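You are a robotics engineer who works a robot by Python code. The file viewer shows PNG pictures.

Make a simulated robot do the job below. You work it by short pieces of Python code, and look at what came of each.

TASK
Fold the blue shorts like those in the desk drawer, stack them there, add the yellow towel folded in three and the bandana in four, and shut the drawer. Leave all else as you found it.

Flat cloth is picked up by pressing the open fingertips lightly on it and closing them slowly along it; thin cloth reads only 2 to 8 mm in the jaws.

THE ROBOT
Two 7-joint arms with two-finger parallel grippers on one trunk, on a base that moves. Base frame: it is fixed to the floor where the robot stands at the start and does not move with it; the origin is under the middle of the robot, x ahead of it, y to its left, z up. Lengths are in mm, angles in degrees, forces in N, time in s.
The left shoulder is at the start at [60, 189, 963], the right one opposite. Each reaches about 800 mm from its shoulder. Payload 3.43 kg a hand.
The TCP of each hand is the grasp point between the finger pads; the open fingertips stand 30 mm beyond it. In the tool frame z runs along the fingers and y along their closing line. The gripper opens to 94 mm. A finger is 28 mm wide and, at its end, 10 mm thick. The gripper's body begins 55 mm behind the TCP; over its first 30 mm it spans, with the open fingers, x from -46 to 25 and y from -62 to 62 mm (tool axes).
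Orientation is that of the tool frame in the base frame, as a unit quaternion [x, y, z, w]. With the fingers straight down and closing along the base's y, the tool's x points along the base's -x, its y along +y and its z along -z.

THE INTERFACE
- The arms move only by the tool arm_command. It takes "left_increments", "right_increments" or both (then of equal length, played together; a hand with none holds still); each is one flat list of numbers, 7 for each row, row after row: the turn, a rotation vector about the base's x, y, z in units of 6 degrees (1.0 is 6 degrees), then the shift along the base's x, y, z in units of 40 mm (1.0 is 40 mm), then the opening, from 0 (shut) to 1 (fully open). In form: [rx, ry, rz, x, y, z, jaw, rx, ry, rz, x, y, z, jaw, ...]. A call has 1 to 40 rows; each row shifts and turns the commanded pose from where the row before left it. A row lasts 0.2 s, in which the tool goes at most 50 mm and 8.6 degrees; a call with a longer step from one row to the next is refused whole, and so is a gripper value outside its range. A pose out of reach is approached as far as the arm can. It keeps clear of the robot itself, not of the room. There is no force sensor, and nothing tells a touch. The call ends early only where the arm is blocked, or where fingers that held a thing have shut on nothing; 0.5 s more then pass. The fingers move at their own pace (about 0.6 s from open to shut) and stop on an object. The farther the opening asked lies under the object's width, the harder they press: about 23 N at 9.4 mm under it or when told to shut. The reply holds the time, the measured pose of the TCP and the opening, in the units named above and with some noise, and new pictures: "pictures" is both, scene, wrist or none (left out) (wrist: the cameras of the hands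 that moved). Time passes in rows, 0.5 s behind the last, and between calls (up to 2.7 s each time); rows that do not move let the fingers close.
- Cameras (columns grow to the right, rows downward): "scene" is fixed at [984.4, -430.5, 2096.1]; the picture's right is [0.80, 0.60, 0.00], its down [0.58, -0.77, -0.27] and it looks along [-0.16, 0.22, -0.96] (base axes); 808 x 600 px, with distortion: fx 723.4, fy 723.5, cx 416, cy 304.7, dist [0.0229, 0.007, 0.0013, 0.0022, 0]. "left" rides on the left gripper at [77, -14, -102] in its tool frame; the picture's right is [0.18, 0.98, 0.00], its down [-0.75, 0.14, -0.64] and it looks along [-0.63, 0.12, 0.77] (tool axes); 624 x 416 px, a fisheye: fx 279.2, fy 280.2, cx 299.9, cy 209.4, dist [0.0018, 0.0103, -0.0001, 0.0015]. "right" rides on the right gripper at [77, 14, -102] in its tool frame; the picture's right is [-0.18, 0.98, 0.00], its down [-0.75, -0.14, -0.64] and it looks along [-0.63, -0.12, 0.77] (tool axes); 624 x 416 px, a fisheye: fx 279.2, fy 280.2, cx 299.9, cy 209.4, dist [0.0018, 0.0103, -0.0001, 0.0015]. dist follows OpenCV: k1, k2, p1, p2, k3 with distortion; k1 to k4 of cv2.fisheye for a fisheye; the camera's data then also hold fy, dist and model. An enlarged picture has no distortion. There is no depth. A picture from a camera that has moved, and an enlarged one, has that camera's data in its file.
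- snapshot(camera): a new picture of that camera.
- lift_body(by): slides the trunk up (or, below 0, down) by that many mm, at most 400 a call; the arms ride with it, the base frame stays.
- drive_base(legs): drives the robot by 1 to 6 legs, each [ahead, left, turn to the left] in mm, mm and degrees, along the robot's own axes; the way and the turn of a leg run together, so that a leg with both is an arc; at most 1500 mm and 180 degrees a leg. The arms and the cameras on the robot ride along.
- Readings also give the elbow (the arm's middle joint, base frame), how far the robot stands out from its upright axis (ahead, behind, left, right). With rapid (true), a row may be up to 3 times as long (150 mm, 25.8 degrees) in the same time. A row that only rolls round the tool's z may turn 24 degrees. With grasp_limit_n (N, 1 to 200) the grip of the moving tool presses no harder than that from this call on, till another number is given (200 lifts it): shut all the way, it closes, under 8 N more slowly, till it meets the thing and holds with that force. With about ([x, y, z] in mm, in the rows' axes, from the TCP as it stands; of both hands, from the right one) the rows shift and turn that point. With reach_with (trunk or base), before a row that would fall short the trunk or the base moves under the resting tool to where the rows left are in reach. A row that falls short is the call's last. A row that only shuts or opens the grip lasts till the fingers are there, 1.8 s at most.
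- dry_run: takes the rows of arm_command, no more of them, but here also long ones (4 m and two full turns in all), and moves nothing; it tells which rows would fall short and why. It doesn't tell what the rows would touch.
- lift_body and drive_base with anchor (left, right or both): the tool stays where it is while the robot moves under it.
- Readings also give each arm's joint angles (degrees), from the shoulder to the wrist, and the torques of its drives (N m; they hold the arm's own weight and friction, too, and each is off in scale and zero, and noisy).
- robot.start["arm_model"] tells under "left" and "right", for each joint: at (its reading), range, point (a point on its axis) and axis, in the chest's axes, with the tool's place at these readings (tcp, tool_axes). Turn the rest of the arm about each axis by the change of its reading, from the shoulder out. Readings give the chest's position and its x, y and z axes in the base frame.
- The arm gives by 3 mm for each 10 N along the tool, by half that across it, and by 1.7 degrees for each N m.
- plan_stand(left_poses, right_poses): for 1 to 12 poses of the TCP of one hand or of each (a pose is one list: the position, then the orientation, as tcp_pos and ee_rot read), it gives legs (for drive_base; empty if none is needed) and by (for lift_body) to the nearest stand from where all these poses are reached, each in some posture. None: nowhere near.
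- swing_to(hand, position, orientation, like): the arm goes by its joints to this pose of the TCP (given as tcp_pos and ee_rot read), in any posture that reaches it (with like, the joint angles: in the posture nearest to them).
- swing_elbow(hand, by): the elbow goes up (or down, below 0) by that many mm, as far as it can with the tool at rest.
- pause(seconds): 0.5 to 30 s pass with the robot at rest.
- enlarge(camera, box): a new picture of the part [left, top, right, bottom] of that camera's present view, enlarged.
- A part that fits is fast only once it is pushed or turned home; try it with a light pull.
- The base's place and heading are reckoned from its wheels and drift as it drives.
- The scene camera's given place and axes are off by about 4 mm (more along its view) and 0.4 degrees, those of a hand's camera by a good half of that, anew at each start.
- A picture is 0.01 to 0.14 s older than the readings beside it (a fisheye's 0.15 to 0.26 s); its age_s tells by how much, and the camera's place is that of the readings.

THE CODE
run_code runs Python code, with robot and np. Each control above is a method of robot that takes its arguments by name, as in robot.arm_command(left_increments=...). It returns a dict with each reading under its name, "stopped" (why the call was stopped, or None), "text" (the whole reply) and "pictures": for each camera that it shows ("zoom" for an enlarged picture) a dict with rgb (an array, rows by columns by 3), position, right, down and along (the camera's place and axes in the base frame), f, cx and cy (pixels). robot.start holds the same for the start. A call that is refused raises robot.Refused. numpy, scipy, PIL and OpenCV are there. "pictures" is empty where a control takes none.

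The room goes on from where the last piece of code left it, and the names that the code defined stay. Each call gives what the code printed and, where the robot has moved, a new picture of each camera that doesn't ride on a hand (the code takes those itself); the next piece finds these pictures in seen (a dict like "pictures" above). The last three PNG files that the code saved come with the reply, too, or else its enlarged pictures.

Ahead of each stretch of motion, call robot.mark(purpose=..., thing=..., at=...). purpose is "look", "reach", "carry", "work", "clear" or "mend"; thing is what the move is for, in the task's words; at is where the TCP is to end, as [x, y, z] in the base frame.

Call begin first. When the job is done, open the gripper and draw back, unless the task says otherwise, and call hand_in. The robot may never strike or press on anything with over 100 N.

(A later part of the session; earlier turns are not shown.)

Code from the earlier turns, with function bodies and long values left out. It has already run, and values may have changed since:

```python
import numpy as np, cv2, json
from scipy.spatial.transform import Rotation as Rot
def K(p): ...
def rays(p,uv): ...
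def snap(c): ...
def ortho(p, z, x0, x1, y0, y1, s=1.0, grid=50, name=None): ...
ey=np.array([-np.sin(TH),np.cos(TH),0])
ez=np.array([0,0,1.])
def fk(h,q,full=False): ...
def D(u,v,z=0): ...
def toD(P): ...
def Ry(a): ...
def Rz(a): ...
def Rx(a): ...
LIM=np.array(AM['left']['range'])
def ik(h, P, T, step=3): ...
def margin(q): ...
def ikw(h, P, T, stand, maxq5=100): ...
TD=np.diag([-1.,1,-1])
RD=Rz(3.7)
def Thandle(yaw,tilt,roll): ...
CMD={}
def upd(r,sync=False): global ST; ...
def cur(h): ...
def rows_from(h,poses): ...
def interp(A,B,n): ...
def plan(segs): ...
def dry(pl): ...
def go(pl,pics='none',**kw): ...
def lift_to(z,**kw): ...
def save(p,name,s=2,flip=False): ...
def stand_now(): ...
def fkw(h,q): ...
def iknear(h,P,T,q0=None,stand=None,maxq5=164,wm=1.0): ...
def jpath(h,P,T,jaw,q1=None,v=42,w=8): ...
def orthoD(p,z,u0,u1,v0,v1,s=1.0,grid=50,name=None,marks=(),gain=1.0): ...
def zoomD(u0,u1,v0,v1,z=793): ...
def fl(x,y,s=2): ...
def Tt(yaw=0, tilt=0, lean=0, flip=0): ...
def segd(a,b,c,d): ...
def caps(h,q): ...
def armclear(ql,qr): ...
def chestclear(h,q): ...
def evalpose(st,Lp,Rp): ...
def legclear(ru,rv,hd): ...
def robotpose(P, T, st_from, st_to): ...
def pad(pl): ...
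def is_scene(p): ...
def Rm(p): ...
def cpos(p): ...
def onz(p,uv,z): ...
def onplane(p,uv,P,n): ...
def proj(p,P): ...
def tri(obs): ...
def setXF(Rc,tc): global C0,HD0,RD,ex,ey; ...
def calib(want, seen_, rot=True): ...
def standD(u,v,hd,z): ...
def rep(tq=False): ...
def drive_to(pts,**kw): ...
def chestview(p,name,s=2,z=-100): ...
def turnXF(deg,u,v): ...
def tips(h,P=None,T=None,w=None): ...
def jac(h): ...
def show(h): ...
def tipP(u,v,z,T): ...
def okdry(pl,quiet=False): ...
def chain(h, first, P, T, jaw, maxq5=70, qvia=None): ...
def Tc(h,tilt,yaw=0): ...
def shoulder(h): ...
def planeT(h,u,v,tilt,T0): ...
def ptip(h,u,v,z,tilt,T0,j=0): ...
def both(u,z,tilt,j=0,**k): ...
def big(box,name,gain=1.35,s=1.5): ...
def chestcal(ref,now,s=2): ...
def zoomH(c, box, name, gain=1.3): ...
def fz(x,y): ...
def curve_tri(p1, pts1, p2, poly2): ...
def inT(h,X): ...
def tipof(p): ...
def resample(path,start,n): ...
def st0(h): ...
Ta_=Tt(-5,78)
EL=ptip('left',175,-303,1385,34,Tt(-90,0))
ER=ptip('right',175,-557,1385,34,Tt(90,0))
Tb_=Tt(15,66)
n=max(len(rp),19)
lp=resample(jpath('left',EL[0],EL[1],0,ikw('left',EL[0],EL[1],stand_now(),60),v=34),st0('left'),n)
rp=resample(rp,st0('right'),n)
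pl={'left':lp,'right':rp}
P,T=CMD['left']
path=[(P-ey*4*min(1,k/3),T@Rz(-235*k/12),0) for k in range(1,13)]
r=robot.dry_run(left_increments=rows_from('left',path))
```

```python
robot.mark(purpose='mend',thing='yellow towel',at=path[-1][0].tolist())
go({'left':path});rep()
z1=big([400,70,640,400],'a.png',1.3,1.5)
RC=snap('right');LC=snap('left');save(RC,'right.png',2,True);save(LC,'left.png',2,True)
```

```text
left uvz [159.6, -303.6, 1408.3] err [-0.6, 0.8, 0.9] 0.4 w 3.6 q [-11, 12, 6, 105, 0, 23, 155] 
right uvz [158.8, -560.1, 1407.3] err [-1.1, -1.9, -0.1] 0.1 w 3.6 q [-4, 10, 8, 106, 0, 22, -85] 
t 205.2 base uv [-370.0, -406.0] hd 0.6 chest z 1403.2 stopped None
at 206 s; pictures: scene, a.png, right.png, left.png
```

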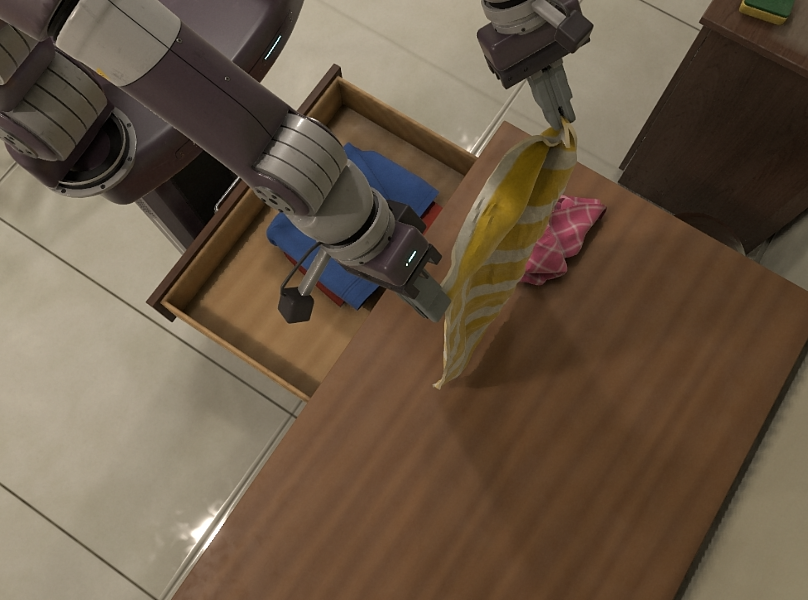

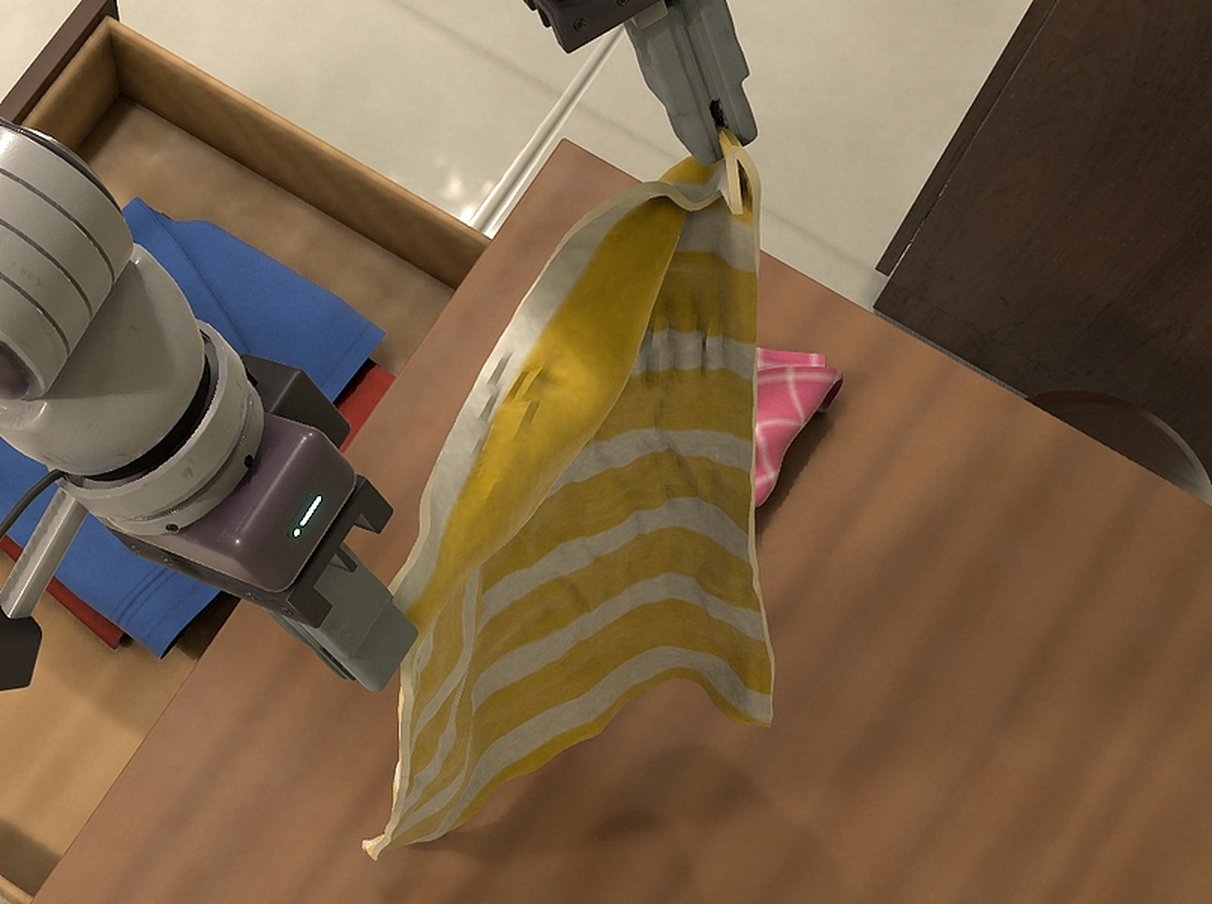

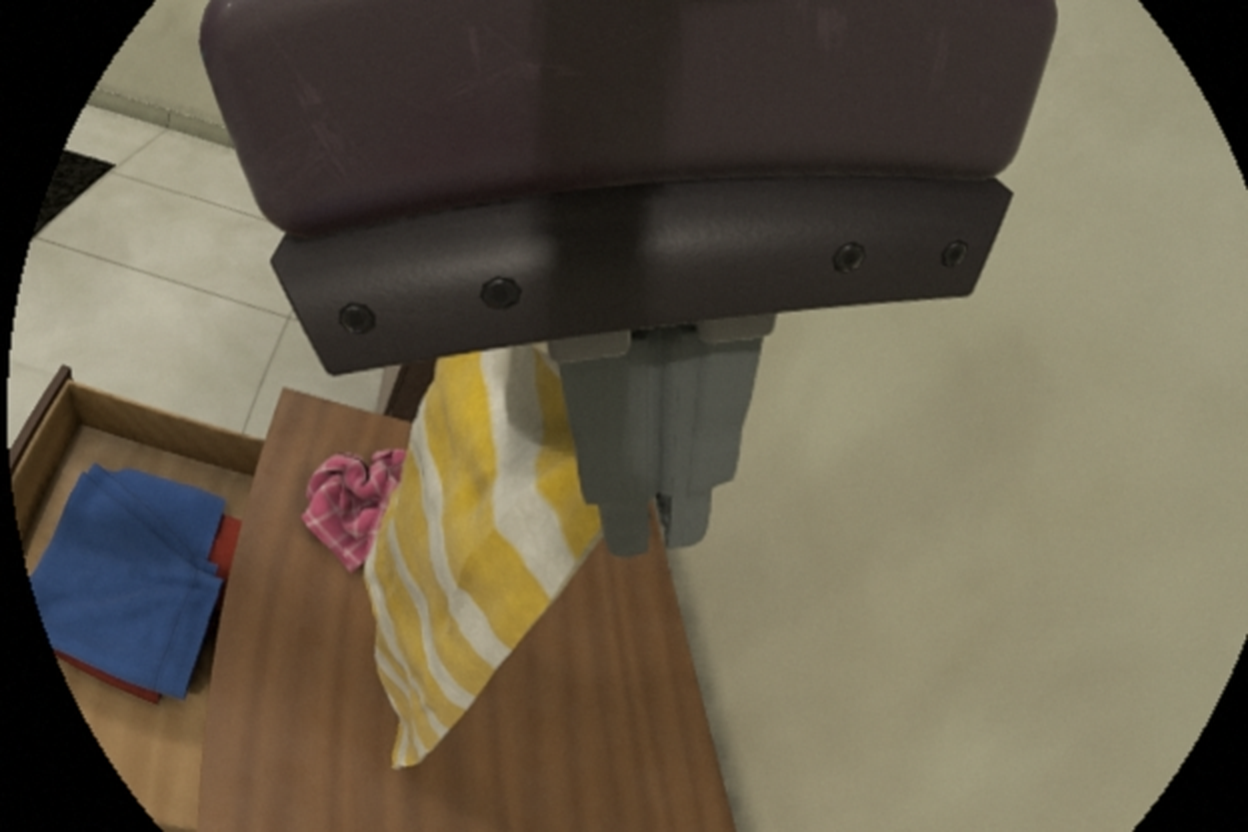

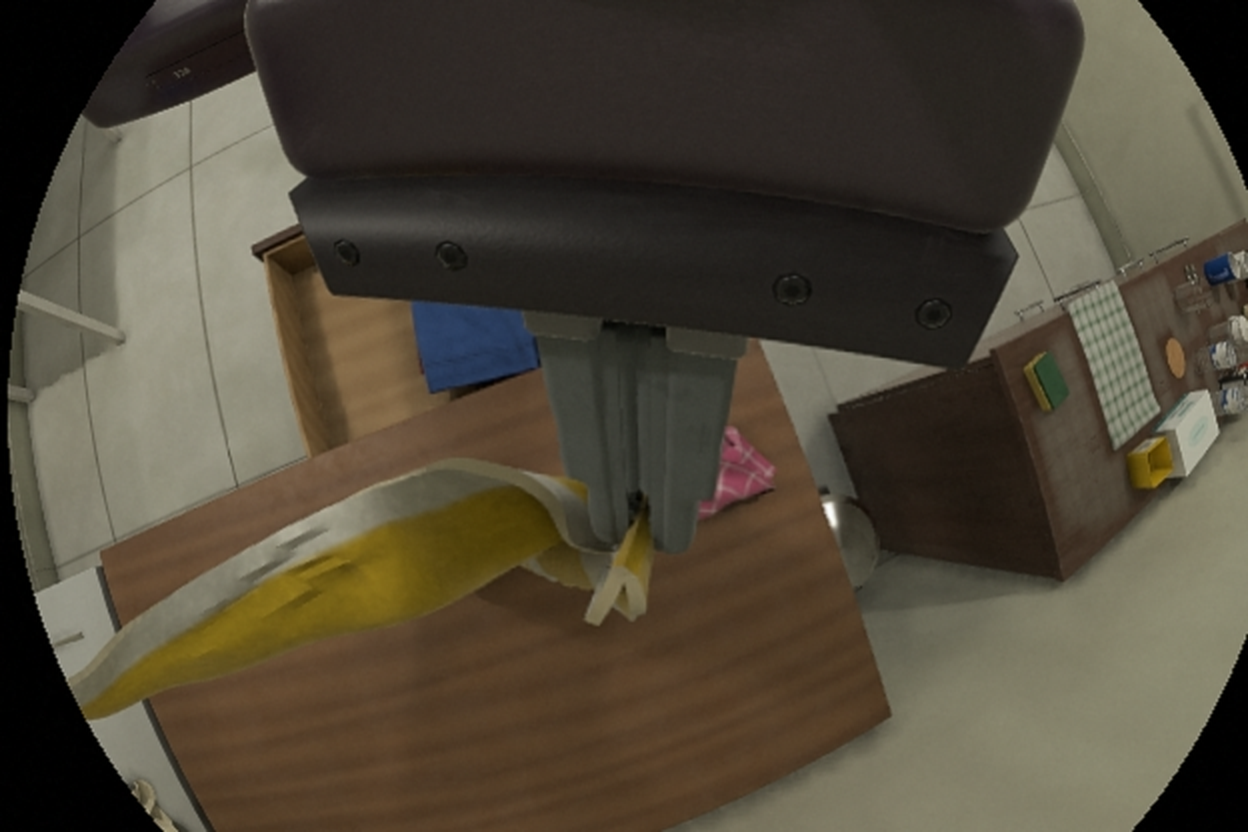

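```python
import inspect
rep()
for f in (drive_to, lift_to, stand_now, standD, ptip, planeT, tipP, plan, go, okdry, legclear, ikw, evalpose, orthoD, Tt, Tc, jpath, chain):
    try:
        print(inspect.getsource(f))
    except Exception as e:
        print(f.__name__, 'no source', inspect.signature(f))
p=snap('scene'); save(p,'scene_now',1.5,False)
```

```text
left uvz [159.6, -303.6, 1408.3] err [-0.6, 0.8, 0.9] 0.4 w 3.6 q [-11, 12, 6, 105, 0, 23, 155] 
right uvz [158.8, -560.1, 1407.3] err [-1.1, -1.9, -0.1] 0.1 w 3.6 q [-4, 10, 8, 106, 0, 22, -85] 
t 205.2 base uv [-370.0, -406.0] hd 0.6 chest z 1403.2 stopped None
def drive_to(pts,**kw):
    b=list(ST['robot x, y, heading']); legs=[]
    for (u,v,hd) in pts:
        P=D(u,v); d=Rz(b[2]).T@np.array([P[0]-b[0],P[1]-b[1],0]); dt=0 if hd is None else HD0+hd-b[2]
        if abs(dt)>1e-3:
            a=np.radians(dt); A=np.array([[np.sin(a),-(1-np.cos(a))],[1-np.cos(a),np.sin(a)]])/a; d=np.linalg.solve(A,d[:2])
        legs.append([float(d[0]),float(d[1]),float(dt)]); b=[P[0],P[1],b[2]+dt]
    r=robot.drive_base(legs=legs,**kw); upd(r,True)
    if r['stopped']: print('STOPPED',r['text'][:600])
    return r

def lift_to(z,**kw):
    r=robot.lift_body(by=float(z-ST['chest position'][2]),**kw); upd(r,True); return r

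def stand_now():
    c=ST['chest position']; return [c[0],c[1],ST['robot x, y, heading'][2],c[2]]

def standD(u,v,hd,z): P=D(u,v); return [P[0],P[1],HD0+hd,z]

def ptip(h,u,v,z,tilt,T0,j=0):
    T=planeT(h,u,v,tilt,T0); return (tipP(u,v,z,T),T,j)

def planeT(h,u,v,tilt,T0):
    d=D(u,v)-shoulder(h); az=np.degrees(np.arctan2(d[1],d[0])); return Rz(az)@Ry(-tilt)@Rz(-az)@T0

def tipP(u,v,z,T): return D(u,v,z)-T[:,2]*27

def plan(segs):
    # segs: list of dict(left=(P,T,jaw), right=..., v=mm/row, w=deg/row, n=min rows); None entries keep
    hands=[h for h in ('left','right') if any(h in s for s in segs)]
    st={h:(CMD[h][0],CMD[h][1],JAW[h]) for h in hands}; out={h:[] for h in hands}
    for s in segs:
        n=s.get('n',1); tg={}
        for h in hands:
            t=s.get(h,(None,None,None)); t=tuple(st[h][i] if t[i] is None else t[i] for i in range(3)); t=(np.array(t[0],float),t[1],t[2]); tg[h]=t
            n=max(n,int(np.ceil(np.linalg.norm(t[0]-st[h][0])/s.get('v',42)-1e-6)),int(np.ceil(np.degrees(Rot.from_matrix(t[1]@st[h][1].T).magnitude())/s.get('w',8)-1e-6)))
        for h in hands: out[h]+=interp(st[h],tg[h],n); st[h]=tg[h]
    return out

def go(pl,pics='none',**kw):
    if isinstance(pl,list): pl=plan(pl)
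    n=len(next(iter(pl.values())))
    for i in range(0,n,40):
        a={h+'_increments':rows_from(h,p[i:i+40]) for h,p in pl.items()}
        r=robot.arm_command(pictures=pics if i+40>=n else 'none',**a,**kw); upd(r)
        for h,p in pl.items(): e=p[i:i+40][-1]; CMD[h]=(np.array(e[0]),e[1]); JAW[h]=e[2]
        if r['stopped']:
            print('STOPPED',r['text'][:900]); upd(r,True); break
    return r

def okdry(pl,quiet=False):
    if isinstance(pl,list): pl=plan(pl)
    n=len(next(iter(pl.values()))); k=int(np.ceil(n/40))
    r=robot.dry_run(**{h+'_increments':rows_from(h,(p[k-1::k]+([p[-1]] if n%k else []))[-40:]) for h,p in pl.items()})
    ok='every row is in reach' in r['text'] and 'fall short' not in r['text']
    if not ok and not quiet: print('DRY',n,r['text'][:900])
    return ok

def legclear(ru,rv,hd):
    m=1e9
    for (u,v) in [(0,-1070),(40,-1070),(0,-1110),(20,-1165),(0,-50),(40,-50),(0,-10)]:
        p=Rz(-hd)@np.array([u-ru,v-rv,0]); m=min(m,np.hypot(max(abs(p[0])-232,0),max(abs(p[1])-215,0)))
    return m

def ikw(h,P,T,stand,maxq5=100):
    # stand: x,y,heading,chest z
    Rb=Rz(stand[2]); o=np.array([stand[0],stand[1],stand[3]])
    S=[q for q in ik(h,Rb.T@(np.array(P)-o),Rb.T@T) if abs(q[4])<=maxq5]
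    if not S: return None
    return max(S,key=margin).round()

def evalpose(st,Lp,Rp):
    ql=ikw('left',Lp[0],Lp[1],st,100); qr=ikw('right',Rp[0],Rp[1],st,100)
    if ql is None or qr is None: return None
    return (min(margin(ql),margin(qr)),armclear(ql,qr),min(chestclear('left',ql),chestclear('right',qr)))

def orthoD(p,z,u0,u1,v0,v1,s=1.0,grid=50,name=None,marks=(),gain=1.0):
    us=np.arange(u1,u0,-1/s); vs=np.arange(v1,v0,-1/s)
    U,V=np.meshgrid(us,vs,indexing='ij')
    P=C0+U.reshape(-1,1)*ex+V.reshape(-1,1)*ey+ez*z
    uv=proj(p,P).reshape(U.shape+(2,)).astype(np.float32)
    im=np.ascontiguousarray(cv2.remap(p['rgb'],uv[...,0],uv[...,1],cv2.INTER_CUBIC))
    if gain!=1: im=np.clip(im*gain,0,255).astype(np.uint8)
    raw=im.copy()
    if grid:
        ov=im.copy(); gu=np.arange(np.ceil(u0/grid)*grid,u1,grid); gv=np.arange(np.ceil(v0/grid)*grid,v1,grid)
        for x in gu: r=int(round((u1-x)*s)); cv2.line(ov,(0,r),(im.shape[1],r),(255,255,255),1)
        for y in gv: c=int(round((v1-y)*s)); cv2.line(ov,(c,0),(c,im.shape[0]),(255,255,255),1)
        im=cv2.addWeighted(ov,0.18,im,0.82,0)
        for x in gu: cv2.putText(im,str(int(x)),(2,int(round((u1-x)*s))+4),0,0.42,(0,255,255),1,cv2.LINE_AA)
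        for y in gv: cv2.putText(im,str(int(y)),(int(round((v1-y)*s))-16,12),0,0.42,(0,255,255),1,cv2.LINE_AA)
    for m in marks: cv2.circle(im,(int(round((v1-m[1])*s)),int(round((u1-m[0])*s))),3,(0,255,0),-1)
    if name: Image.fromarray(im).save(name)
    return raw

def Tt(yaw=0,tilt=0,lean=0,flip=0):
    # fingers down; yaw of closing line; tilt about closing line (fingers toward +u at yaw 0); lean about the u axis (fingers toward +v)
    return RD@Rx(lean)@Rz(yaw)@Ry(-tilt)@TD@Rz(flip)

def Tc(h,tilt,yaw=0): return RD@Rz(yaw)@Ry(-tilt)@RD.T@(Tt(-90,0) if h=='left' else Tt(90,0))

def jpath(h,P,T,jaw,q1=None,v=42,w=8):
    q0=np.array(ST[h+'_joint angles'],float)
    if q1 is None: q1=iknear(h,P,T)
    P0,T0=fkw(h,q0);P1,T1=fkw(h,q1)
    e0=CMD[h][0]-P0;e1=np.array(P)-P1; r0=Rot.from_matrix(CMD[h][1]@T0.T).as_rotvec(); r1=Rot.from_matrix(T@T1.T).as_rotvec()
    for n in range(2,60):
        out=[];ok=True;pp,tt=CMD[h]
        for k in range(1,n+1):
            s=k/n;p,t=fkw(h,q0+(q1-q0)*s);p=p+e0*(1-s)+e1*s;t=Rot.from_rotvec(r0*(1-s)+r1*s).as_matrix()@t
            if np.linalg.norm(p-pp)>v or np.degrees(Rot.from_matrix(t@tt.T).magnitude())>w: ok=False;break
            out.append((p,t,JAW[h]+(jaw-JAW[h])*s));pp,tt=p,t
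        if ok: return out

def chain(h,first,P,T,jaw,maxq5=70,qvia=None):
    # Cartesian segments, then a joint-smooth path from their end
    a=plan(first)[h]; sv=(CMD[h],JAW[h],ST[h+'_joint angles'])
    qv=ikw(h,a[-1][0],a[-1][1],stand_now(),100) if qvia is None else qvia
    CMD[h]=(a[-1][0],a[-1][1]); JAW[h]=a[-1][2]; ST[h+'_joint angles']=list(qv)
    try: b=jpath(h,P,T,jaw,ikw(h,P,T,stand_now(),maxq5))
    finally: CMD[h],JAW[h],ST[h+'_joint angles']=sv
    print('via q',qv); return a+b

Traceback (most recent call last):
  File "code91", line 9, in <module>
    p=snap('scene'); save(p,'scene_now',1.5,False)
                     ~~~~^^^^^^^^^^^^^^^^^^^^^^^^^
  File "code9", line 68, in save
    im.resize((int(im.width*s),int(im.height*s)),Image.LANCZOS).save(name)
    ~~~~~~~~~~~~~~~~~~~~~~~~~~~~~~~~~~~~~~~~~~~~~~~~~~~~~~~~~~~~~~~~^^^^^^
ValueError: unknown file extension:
at 209 s; pictures: none, as the robot has not moved
```

```python
p=snap('scene'); save(p,'scene_now.png',1.5,False)
l=snap('left'); save(l,'l.png',2,True)
r=snap('right'); save(r,'r.png',2,True)
```

```text
at 212 s; pictures: scene_now.png, l.png, r.png
```

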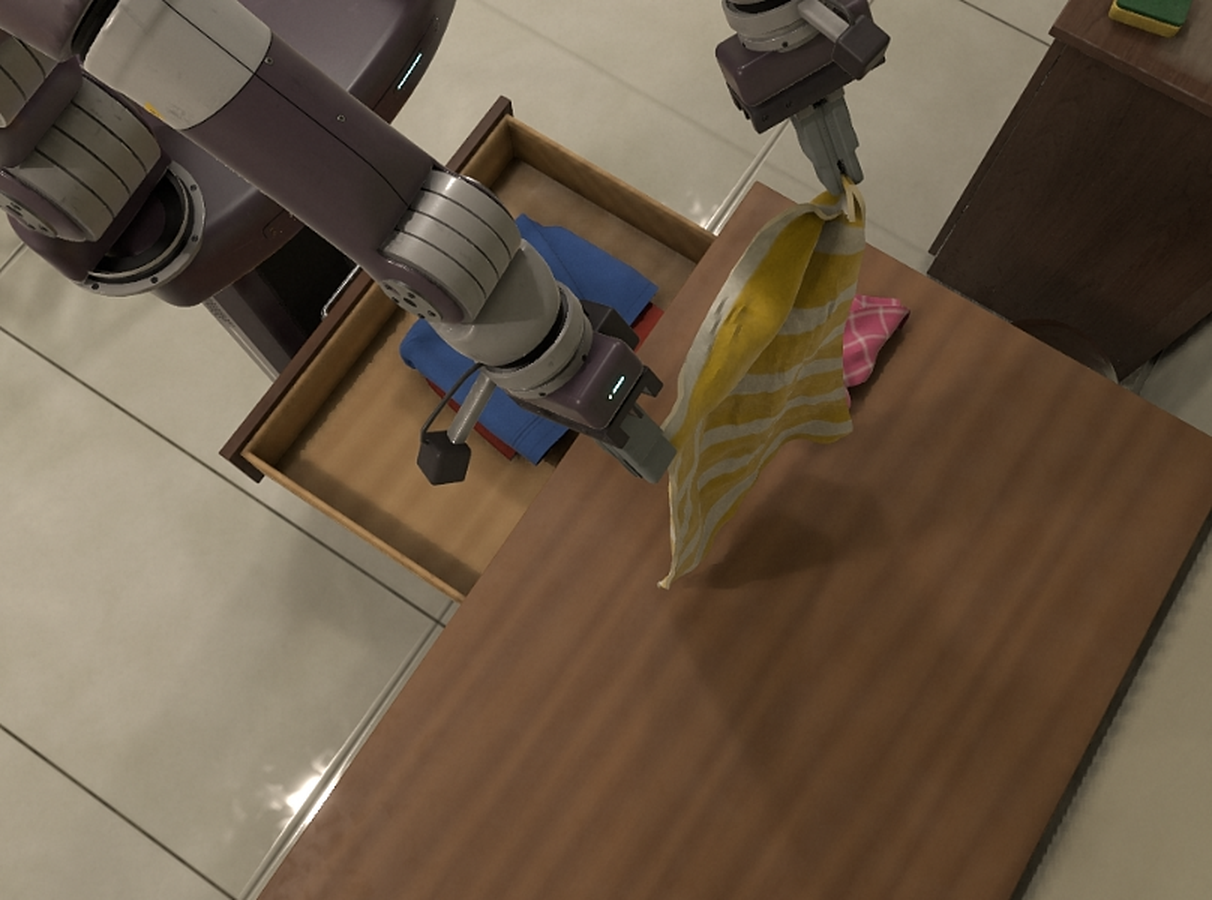

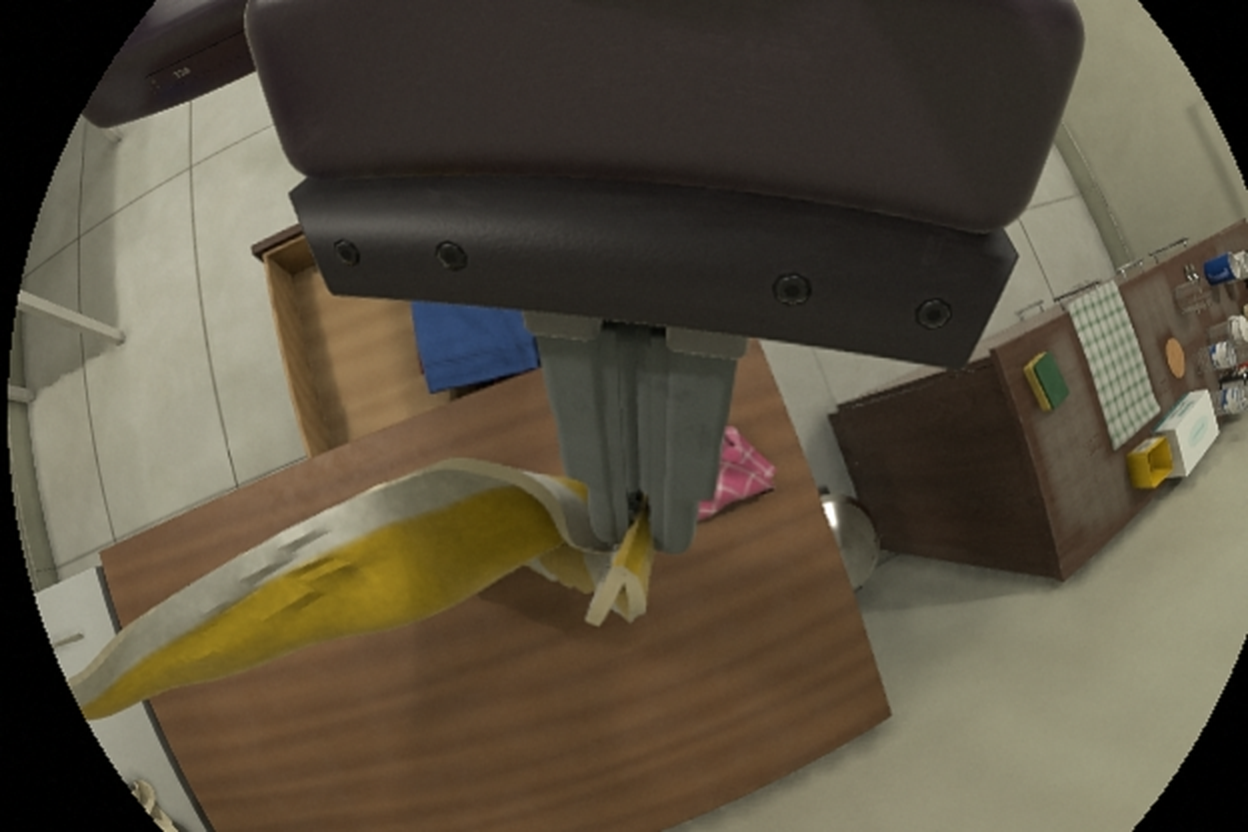

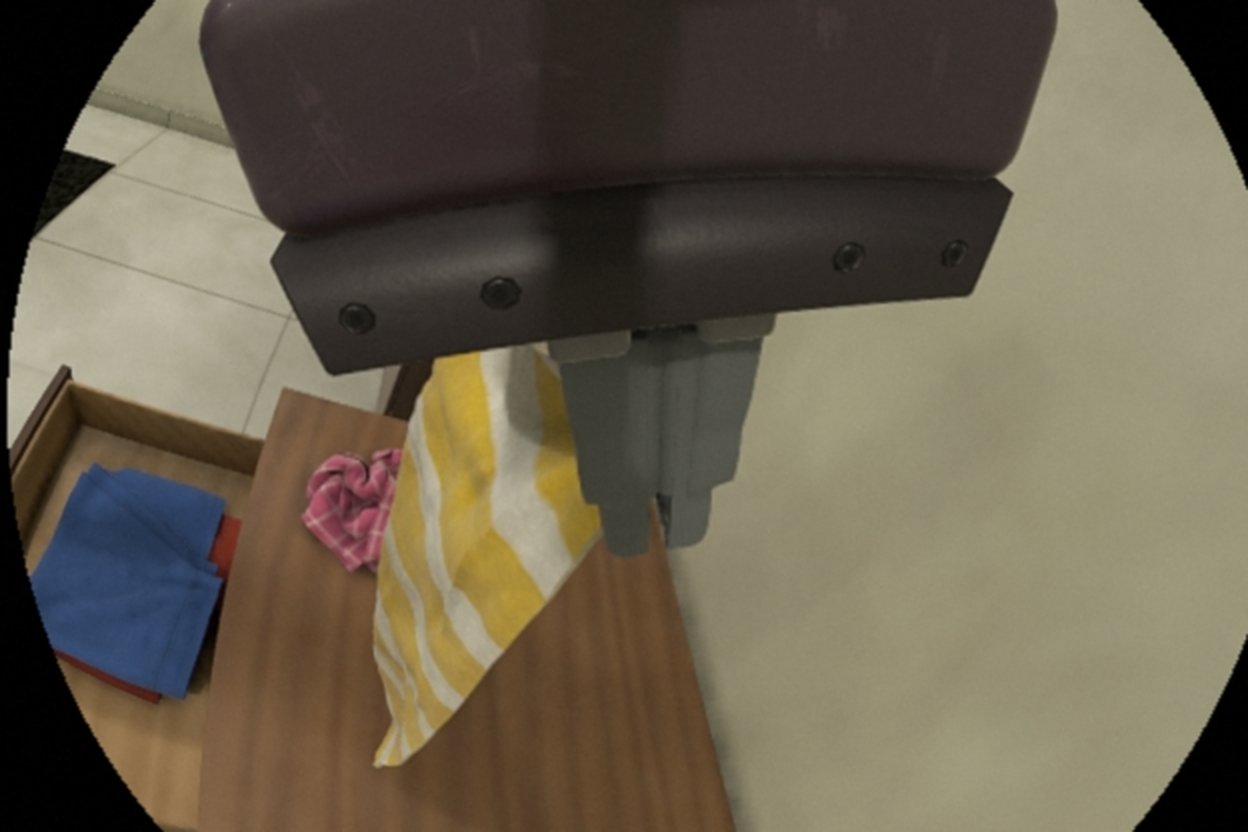

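```python
X,e=tri([(p,(665/1.5,586/1.5)),(r,fl(378,765))]); print(toD(X).round(),e)
tr=tipof(cur('right')); tl=tipof(cur('left')); print('tips',toD(tl).round(),toD(tr).round(),'len',np.linalg.norm(X-tr))
for h in ('left','right'):
    T=cur(h)[1]; print(h,'z',(RD.T@T[:,2]).round(2),'y',(RD.T@T[:,1]).round(2),'x',(RD.T@T[:,0]).round(2))
    # untilted version
    z=T[:,2]; ax=np.cross(z,[0,0,-1]); a=np.arcsin(np.linalg.norm(ax)); T0=Rot.from_rotvec(ax/np.linalg.norm(ax)*a).as_matrix()@T
    y=RD.T@T0[:,1]; print('  yaw',np.degrees(np.arctan2(y[1],y[0]))-90)
print(LIM)
```

```text
[ 193. -536.  812.] [5.0, 5.0]
tips [ 174. -306. 1386.] [ 174. -559. 1385.] len 573.9594807766396
left z [ 0.55 -0.1  -0.83] y [-0.51 -0.83 -0.24] x [ 0.67 -0.55  0.5 ]
  yaw -215.32753864693157
right z [ 0.56  0.05 -0.83] y [-0.83  0.01 -0.56] x [ 0.01 -1.   -0.05]
  yaw 89.96248254630143
[[-129.  129.]
 [ -18.  155.]
 [ -26.   95.]
 [   2.  147.]
 [-164.  164.]
 [-115.   55.]
 [-172.  172.]]
at 212 s; pictures: none, as the robot has not moved
```

```python
# desk corner & drawer corners seen by the right hand camera versus the scene camera
print('desk corner scene',toD(onz(p,(757/1.5,182/1.5),798)).round(),' hand',toD(onz(r,fl(284,389),798)).round())
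print('drawer corner scene',toD(onz(p,(503/1.5,97/1.5),762)).round(),' hand',toD(onz(r,fl(66,367),762)).round())
print('blue corner scene',toD(onz(p,(535/1.5,464/1.5),720)).round(),' hand',toD(onz(r,fl(183,697),720)).round())
for z in (800,830,860,890,920): print(z,toD(onz(p,(665/1.5,586/1.5),z)).round(),toD(onz(r,fl(378,765),z)).round())
z1=big([400,230,640,470],'z1.png')
```

```text
desk corner scene [  2.  -4. 798.]  hand [  2. -11. 798.]
drawer corner scene [-374.  -66.  762.]  hand [-375.  -63.  762.]
blue corner scene [ -42. -475.  720.]  hand [ -47. -477.  720.]
800 [ 193. -529.  800.] [ 195. -540.  800.]
830 [ 194. -534.  830.] [ 190. -544.  830.]
860 [ 196. -539.  860.] [ 185. -548.  860.]
890 [ 197. -543.  890.] [ 181. -553.  890.]
920 [ 199. -548.  920.] [ 176. -557.  920.]
at 212 s; pictures: z1.png
```

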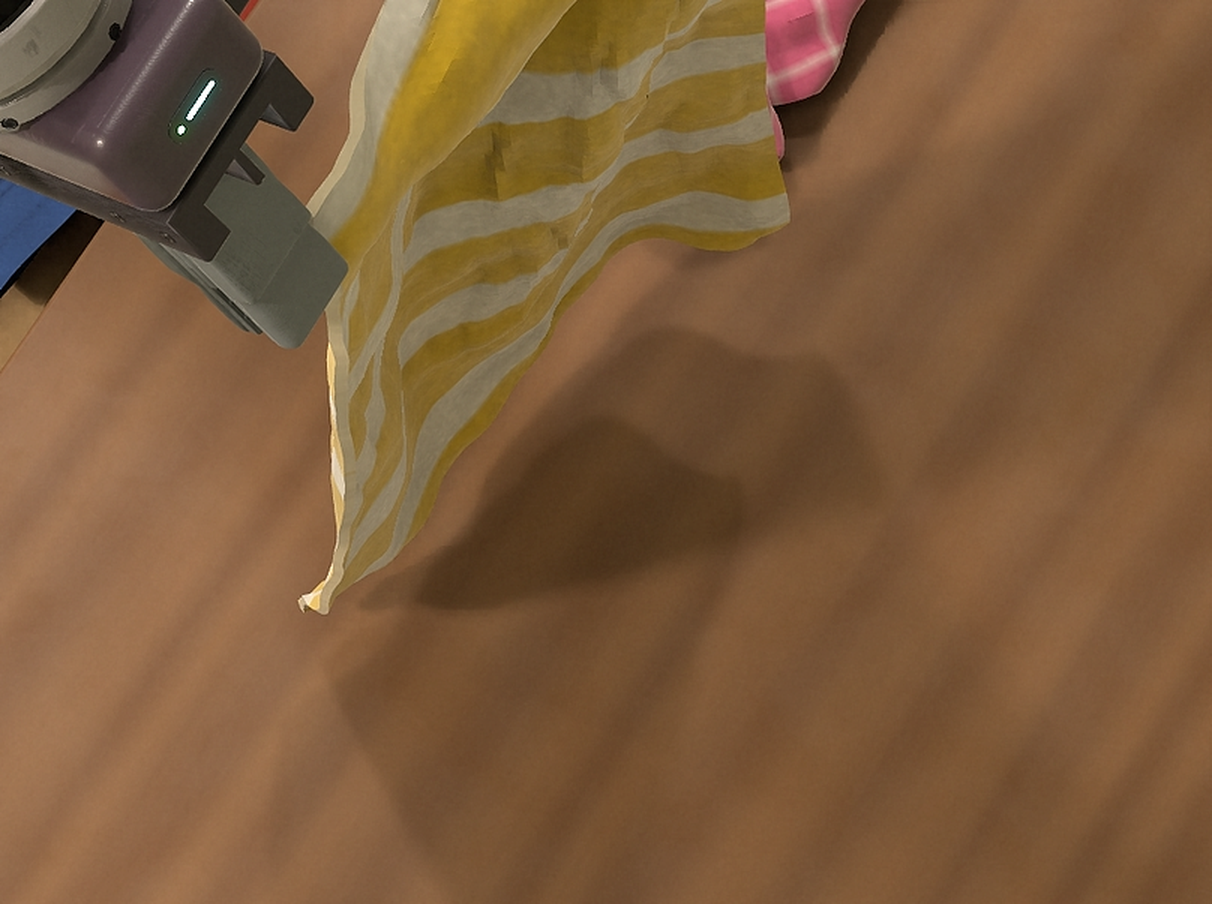

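```python
def locP(st,x,y,z): return np.array([st[0],st[1],0])+Rz(st[2])@np.array([x,y,0])+ez*z
def locT(st,h,x,y,tilt,yaw):
    # yaw of closing line relative to the robot's heading; tilt in the plane shoulder->target
    az=st[2]+np.degrees(np.arctan2(y-(189 if h=='left' else -189),x-59+250))
    return Rz(az)@Ry(-tilt)@Rz(-az)@Rz(st[2])@Rz(yaw)@TD
def locpose(st,h,x,y,z,tilt,yaw,j=0):
    T=locT(st,h,x,y,tilt,yaw); return (locP(st,x,y,z)-T[:,2]*27,T,j)
for cz in (1403,1330,1260):
    st=standD(-130,-810,20,cz); print('chest',cz)
    for (x,z,tilt) in [(830,1390,85),(815,1385,80),(780,1385,70),(740,1330,60),(650,1250,45),(550,1160,35),(450,1070,25),(350,970,15),(280,890,10),(215,815,5),(215,815,-10)]:
        L=locpose(st,'left',x,150,z,tilt,145);R_=locpose(st,'right',x,-112,z,tilt,90)
        ql=ikw('left',L[0],L[1],st,100); qr=ikw('right',R_[0],R_[1],st,100)
        print(x,z,tilt,ql,qr,None if ql is None or qr is None else np.round(evalpose(st,L,R_)))
```

```text
chest 1403
830 1390 85 [ -3.  50.  29.  38.   3. -22. 145.] [ -6.  56.  14.  50.   5. -25. -90.] [ 27. 180. 299.]
815 1385 80 [ -3.  43.  35.  39.   4. -17. 144.] [ -6.  48.  22.  50.   6. -20. -91.] [ 28. 182. 298.]
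780 1385 70 [ -3.  30.  47.  37.  15.  -4. 133.] [ -7.  38.  25.  57.  12. -10. -96.] [ 35. 175. 296.]
740 1330 60 [ -4.  28.  43.  52.  20.  -3. 128.] [  -7.   34.   29.   63.   19.   -6. -103.] [ 44. 169. 293.]
650 1250 45 [ -4.  24.  38.  76.  20.  -3. 129.] [  -8.   33.   21.   87.   20.   -6. -102.] [ 42. 174. 280.]
550 1160 35 [ -5.  16.  55.  82.   9.  -8. 141.] [-10.  30.  30.  99.  10. -14. -90.] [ 31. 170. 210.]
450 1070 25 [ -6.  16.  69.  84.   6. -13. 146.] [-13.  28.  49.  97.   7. -19. -85.] [ 26. 167. 139.]
350 970 15 [ -9.  31.  73.  82.   3. -21. 150.] [-16.  49.  43. 102.   4. -30. -78.] [ 22. 153.  83.]
280 890 10 [-11.  51.  74.  74.   2. -28. 154.] [-21.  69.  41.  97.   3. -37. -72.] [ 18. 118.  59.]
215 815 5 [-15.  68.  79.  54.   2. -26. 158.] [-28.  88.  35.  90.   2. -38. -64.] [14. 86. 45.]
215 815 -10 [-12.  67.  78.  44.  52.   2. 105.] [-23.  84.  36.  80. -11. -11. -56.] [ 17. 116.  78.]
chest 1330
830 1390 85 [ -3.  44.  27.  36.   4. -13. 143.] [ -6.  50.  12.  48.   7. -16. -92.] [ 29. 179. 321.]
815 1385 80 [ -3.  39.  31.  38.   7.  -8. 140.] [ -6.  44.  18.  49.  11. -11. -96.] [ 32. 181. 320.]
780 1385 70 [ -3.  35.  17.  58.  47.  -1. 101.] [ -7.  32.  28.  48. -46.   3. -39.] [ 43. 178. 329.]
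740 1330 60 [  -4.   38.    3.   78.  -90.    1. -122.] [ -7.  31.  21.  65. -35.   4. -49.] [ 29. 173. 329.]
650 1250 45 [ -4.   4.  68.  45.  -4.  18. 152.] [ -8.  21.  27.  80. -20.   6. -63.] [ 20. 171. 275.]
550 1160 35 [ -5.  21.  24. 105.  14.  -5. 136.] [ -10.   24.   20.  106.   25.   -5. -106.] [ 36. 170. 234.]
450 1070 25 [ -6.  13.  48. 104.   7. -10. 144.] [-13.  22.  34. 112.  11. -13. -88.] [ 28. 167. 147.]
350 970 15 [ -9.  14.  71.  95.   4. -15. 149.] [-16.  27.  52. 106.   6. -21. -79.] [ 23. 159.  83.]
280 890 10 [-11.  35.  70.  93.   2. -28. 154.] [-21.  49.  49. 106.   4. -34. -72.] [ 18. 121.  29.]
215 815 5 [-15.  49.  81.  74.   2. -29. 159.] [-28.  67.  50.  97.   2. -38. -64.] [13. 80. 24.]
215 815 -10 [-12.  97. -11. 127.  -3. -23. 160.] [-23.  70.  37.  97.  -9. -14. -58.] [12. 87. 71.]
chest 1260
830 1390 85 [ -3.  45.  17.  37.  14.  -4. 133.] [  -6.   47.   13.   39.   26.   -4. -112.] [ 35. 178. 340.]
815 1385 80 [ -3.  45.   5.  52.  27.  -2. 120.] [ -6.  42.  16.  41. -64.   2. -22.] [ 31. 180. 344.]
780 1385 70 [ -3.  28.  34.  31.  -4.  17. 151.] [ -7.  32.  23.  41.  -9.  14. -76.] [ 21. 175. 345.]
740 1330 60 [ -4.  18.  50.  28.  -3.  24. 150.] [ -7.  28.  20.  57.  -8.  15. -76.] [ 22. 169. 324.]
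650 1250 45 [ -4.   4.  52.  55.  -3.  24. 151.] [ -8.  24.  10.  86.  -8.  15. -75.] [ 21. 173. 317.]
550 1160 35 [ -5.  -1.  47.  86.  -5.  13. 155.] [-10.  15.  18. 105. -18.   7. -63.] [ 17. 170. 269.]
450 1070 25 [ -6.   8.  34. 114.  52.  -2.  99.] [ -13.   10.   31.  115.   70.   -3. -148.] [ 24. 168. 173.]
350 970 15 [ -9.  10.  51. 116.   5. -12. 148.] [-16.  13.  47. 116.  10. -12. -84.] [ 24. 160.  87.]
280 890 10 [-11.  11.  75. 102.   3. -19. 153.] [-21.  26.  57. 112.   5. -25. -73.] [ 19. 144.  29.]
215 815 5 [-15.  31.  79.  93.   2. -29. 159.] [-28.  46.  58. 106.   3. -35. -64.] [ 13.  84. -14.]
215 815 -10 [-12.  80.  -2. 135.  -3. -23. 160.] [-23.  51.  45. 105. -11. -11. -56.] [12. 96. 42.]
at 212 s; pictures: none, as the robot has not moved
```

```python
stn=standD(-130,-810,20,1403)
robot.mark(purpose='carry',thing='yellow towel',at=[float(x) for x in locP(stn,530,-150,1407)])
r_=drive_to([(-390,-820,10),(-130,-810,20)])
rep()
```

```text
left uvz [337.2, -543.8, 1407.4] err [0.0, 0.0, 0.0] 0.0 w 3.6 q [-11, 12, 6, 105, 0, 23, 156] 
right uvz [417.9, -787.5, 1405.9] err [0.0, 0.0, 0.0] 0.0 w 3.9 q [-4, 10, 8, 106, 0, 22, -85] 
t 216.3 base uv [-132.0, -812.0] hd 19.1 chest z 1403.1 stopped None
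at 216 s; pictures: scene
```

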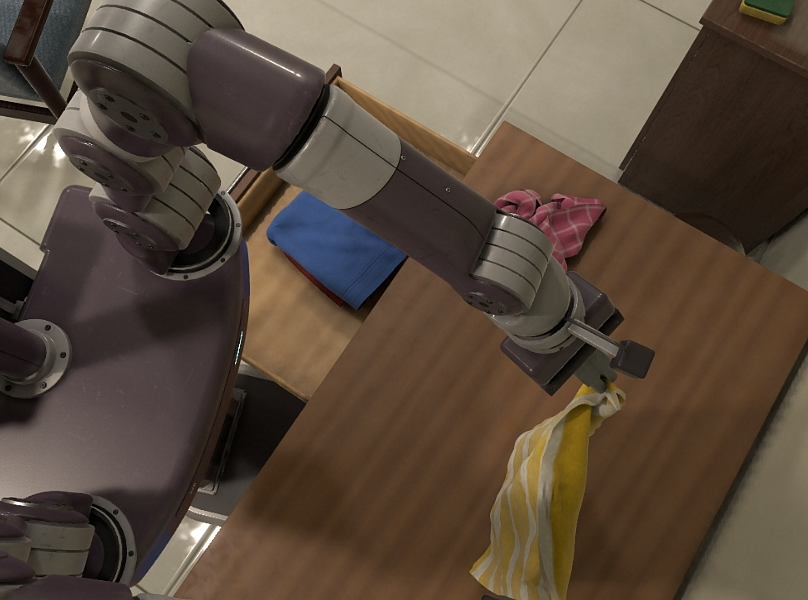

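```python
p=snap('scene'); l=snap('left'); r=snap('right')
save(l,'l.png',2,True); save(r,'r.png',2,True)
st=stand_now()
def lp(x,z,tilt,yl=152,yr=-110,j=0): return dict(left=locpose(st,'left',x,yl,z,tilt,145,j),right=locpose(st,'right',x,yr,z,tilt,90,j))
for h in ('left','right'):
    t=tipof(cur(h)); print(h,(Rz(st[2]).T@(t-np.array([st[0],st[1],0]))).round())
out=[dict(lp(815,1388,78),v=32,w=6)]
stroke=[dict(lp(740,1335,64),v=25),dict(lp(650,1250,50),v=30),dict(lp(550,1155,38),v=32),dict(lp(450,1055,27),v=32),dict(lp(350,950,16),v=32),dict(lp(280,875,8),v=28),dict(lp(235,818,0),v=22)]
pl=plan(out+stroke); print(len(pl['left']),okdry(pl))
print(robot.dry_run(**{h+'_increments':rows_from(h,q[:40]) for h,q in pl.items()})['text'][:600])
```

```text
left [ 544.   97. 1385.]
right [ 541. -156. 1383.]
40 True
every row is in reach
at 220 s; pictures: scene, l.png, r.png
```

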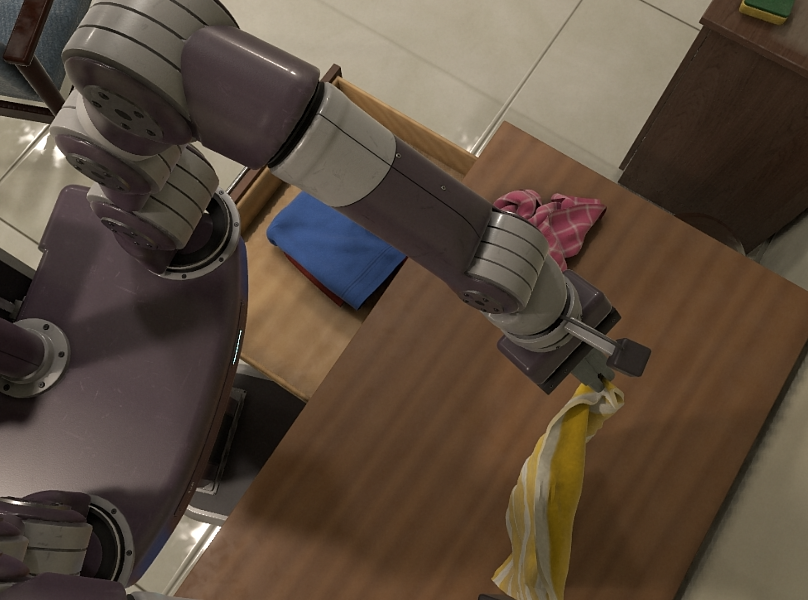

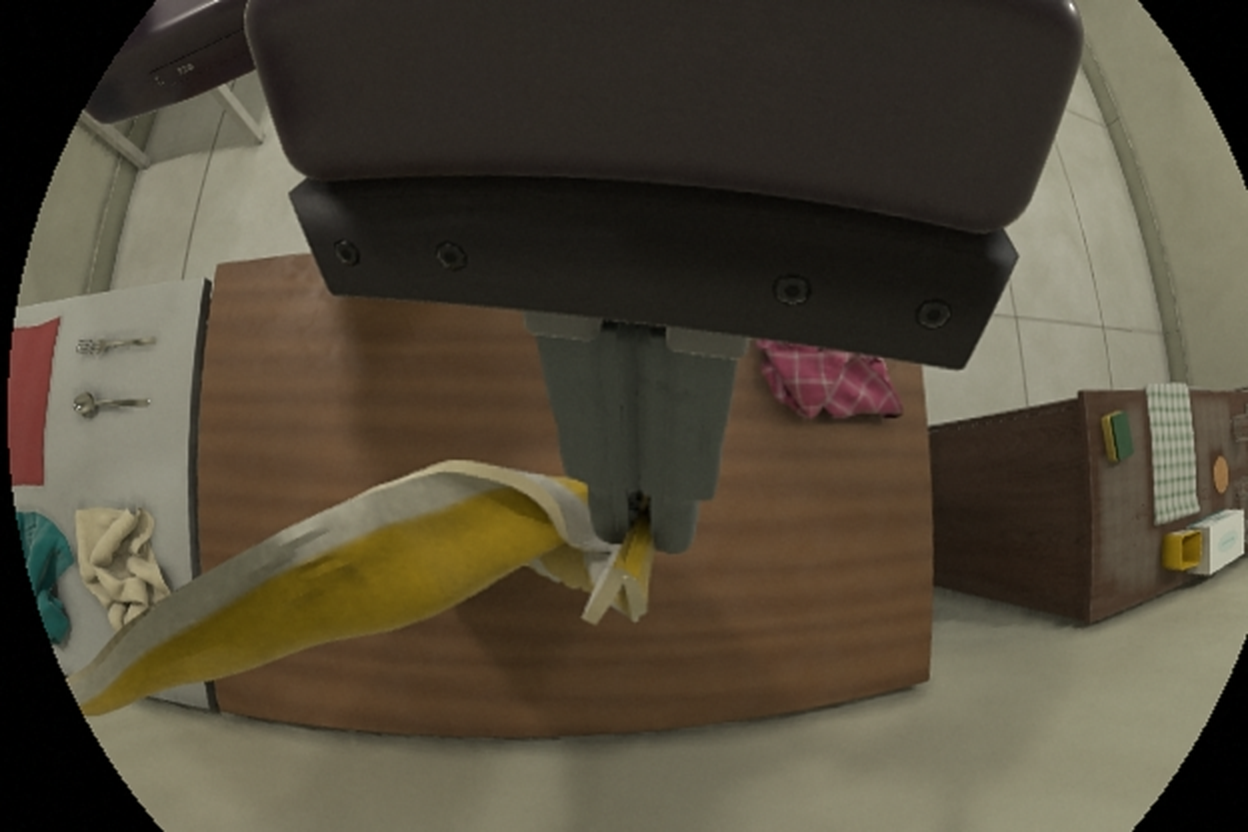

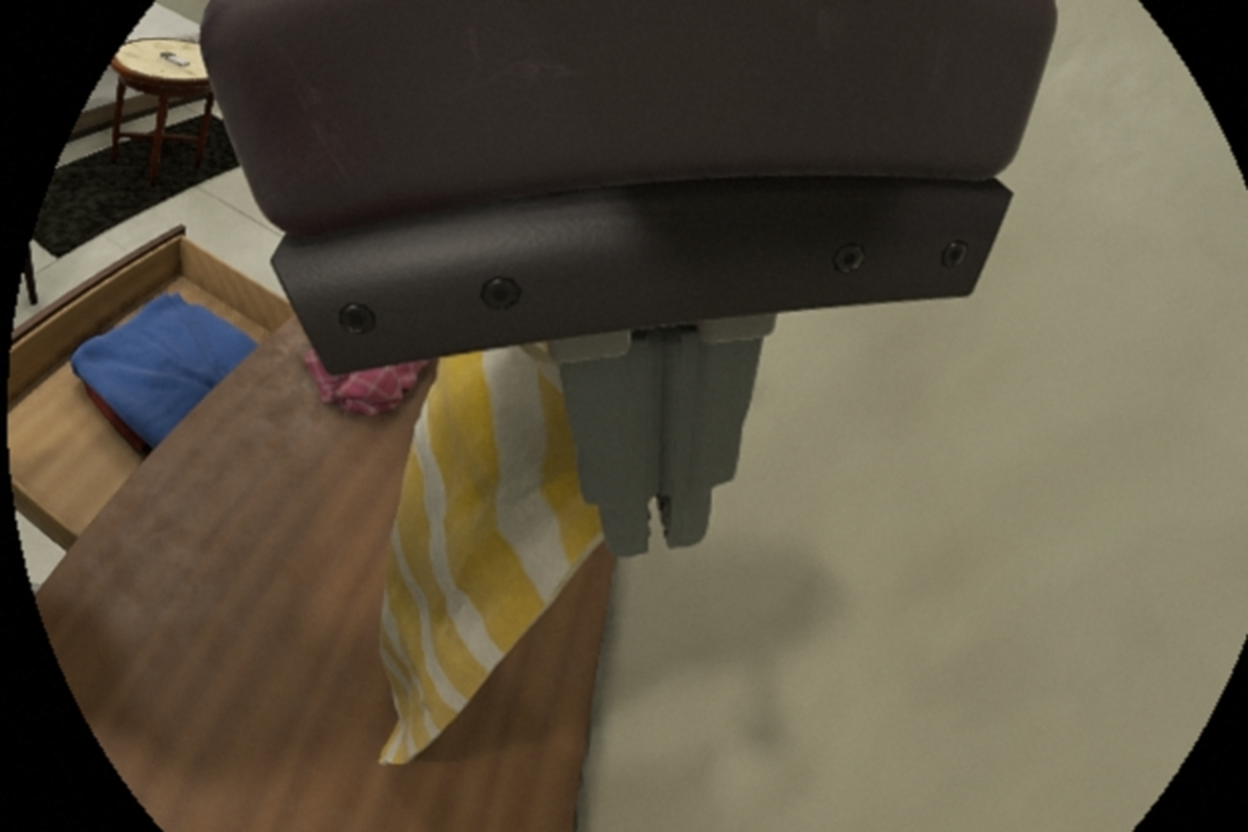

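```python
for nm,xy in (('near right',(217,265)),('far right',(217,711)),('far left',(929,680))): print(nm,toD(onz(l,fl(*xy),798)).round())
print('drawer corner',toD(onz(r,fl(181,227),762)).round(),'edge',toD(onz(r,fl(68,550),798)).round(),toD(onz(r,fl(290,319),798)).round())
robot.mark(purpose='work',thing='yellow towel',at=[float(x) for x in out[0]['right'][0]])
go(out); rep()
```

```text
near right [   -2. -1121.   798.]
far right [  689. -1146.   798.]
far left [718. -14. 798.]
drawer corner [-370.  -68.  762.] edge [  -6. -715.  798.] [   8. -172.  798.]
left uvz [562.3, -409.7, 1394.6] err [-2.4, -0.9, 1.0] 0.8 w 3.6 q [-3, 41, 59, 2, -27, 0, 174] 
right uvz [648.3, -658.2, 1394.2] err [-3.3, 1.0, 0.6] 0.4 w 3.9 q [-7, 47, 20, 52, 8, -17, -93] 
t 224.2 base uv [-132.0, -812.0] hd 19.1 chest z 1403.2 stopped None
at 224 s; pictures: scene
```

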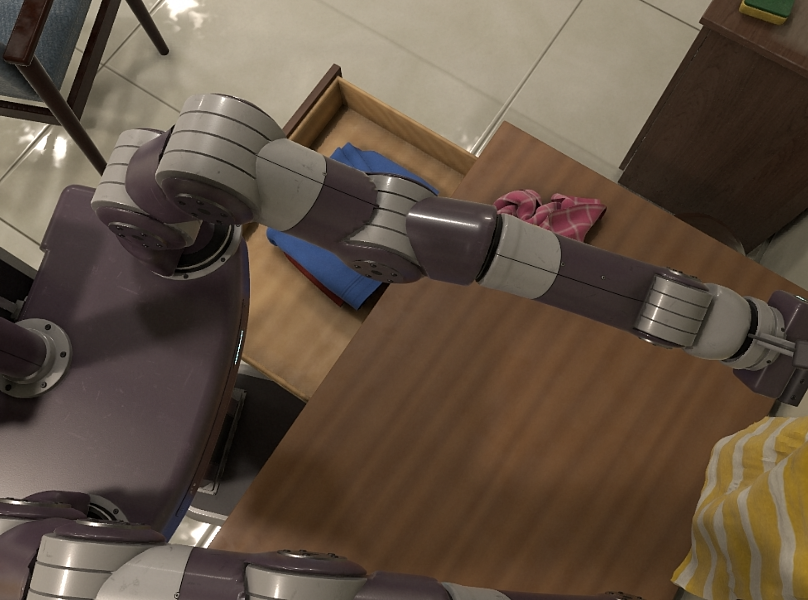

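```python
pl=plan(stroke); print(len(pl['left']),okdry(pl))
p=snap('scene'); l=snap('left'); r=snap('right')
save(l,'l.png',2,True); save(r,'r.png',2,True); save(p,'s.png',1.5,False)
```

```text
31 True
at 227 s; pictures: scene, l.png, r.png, s.png
```

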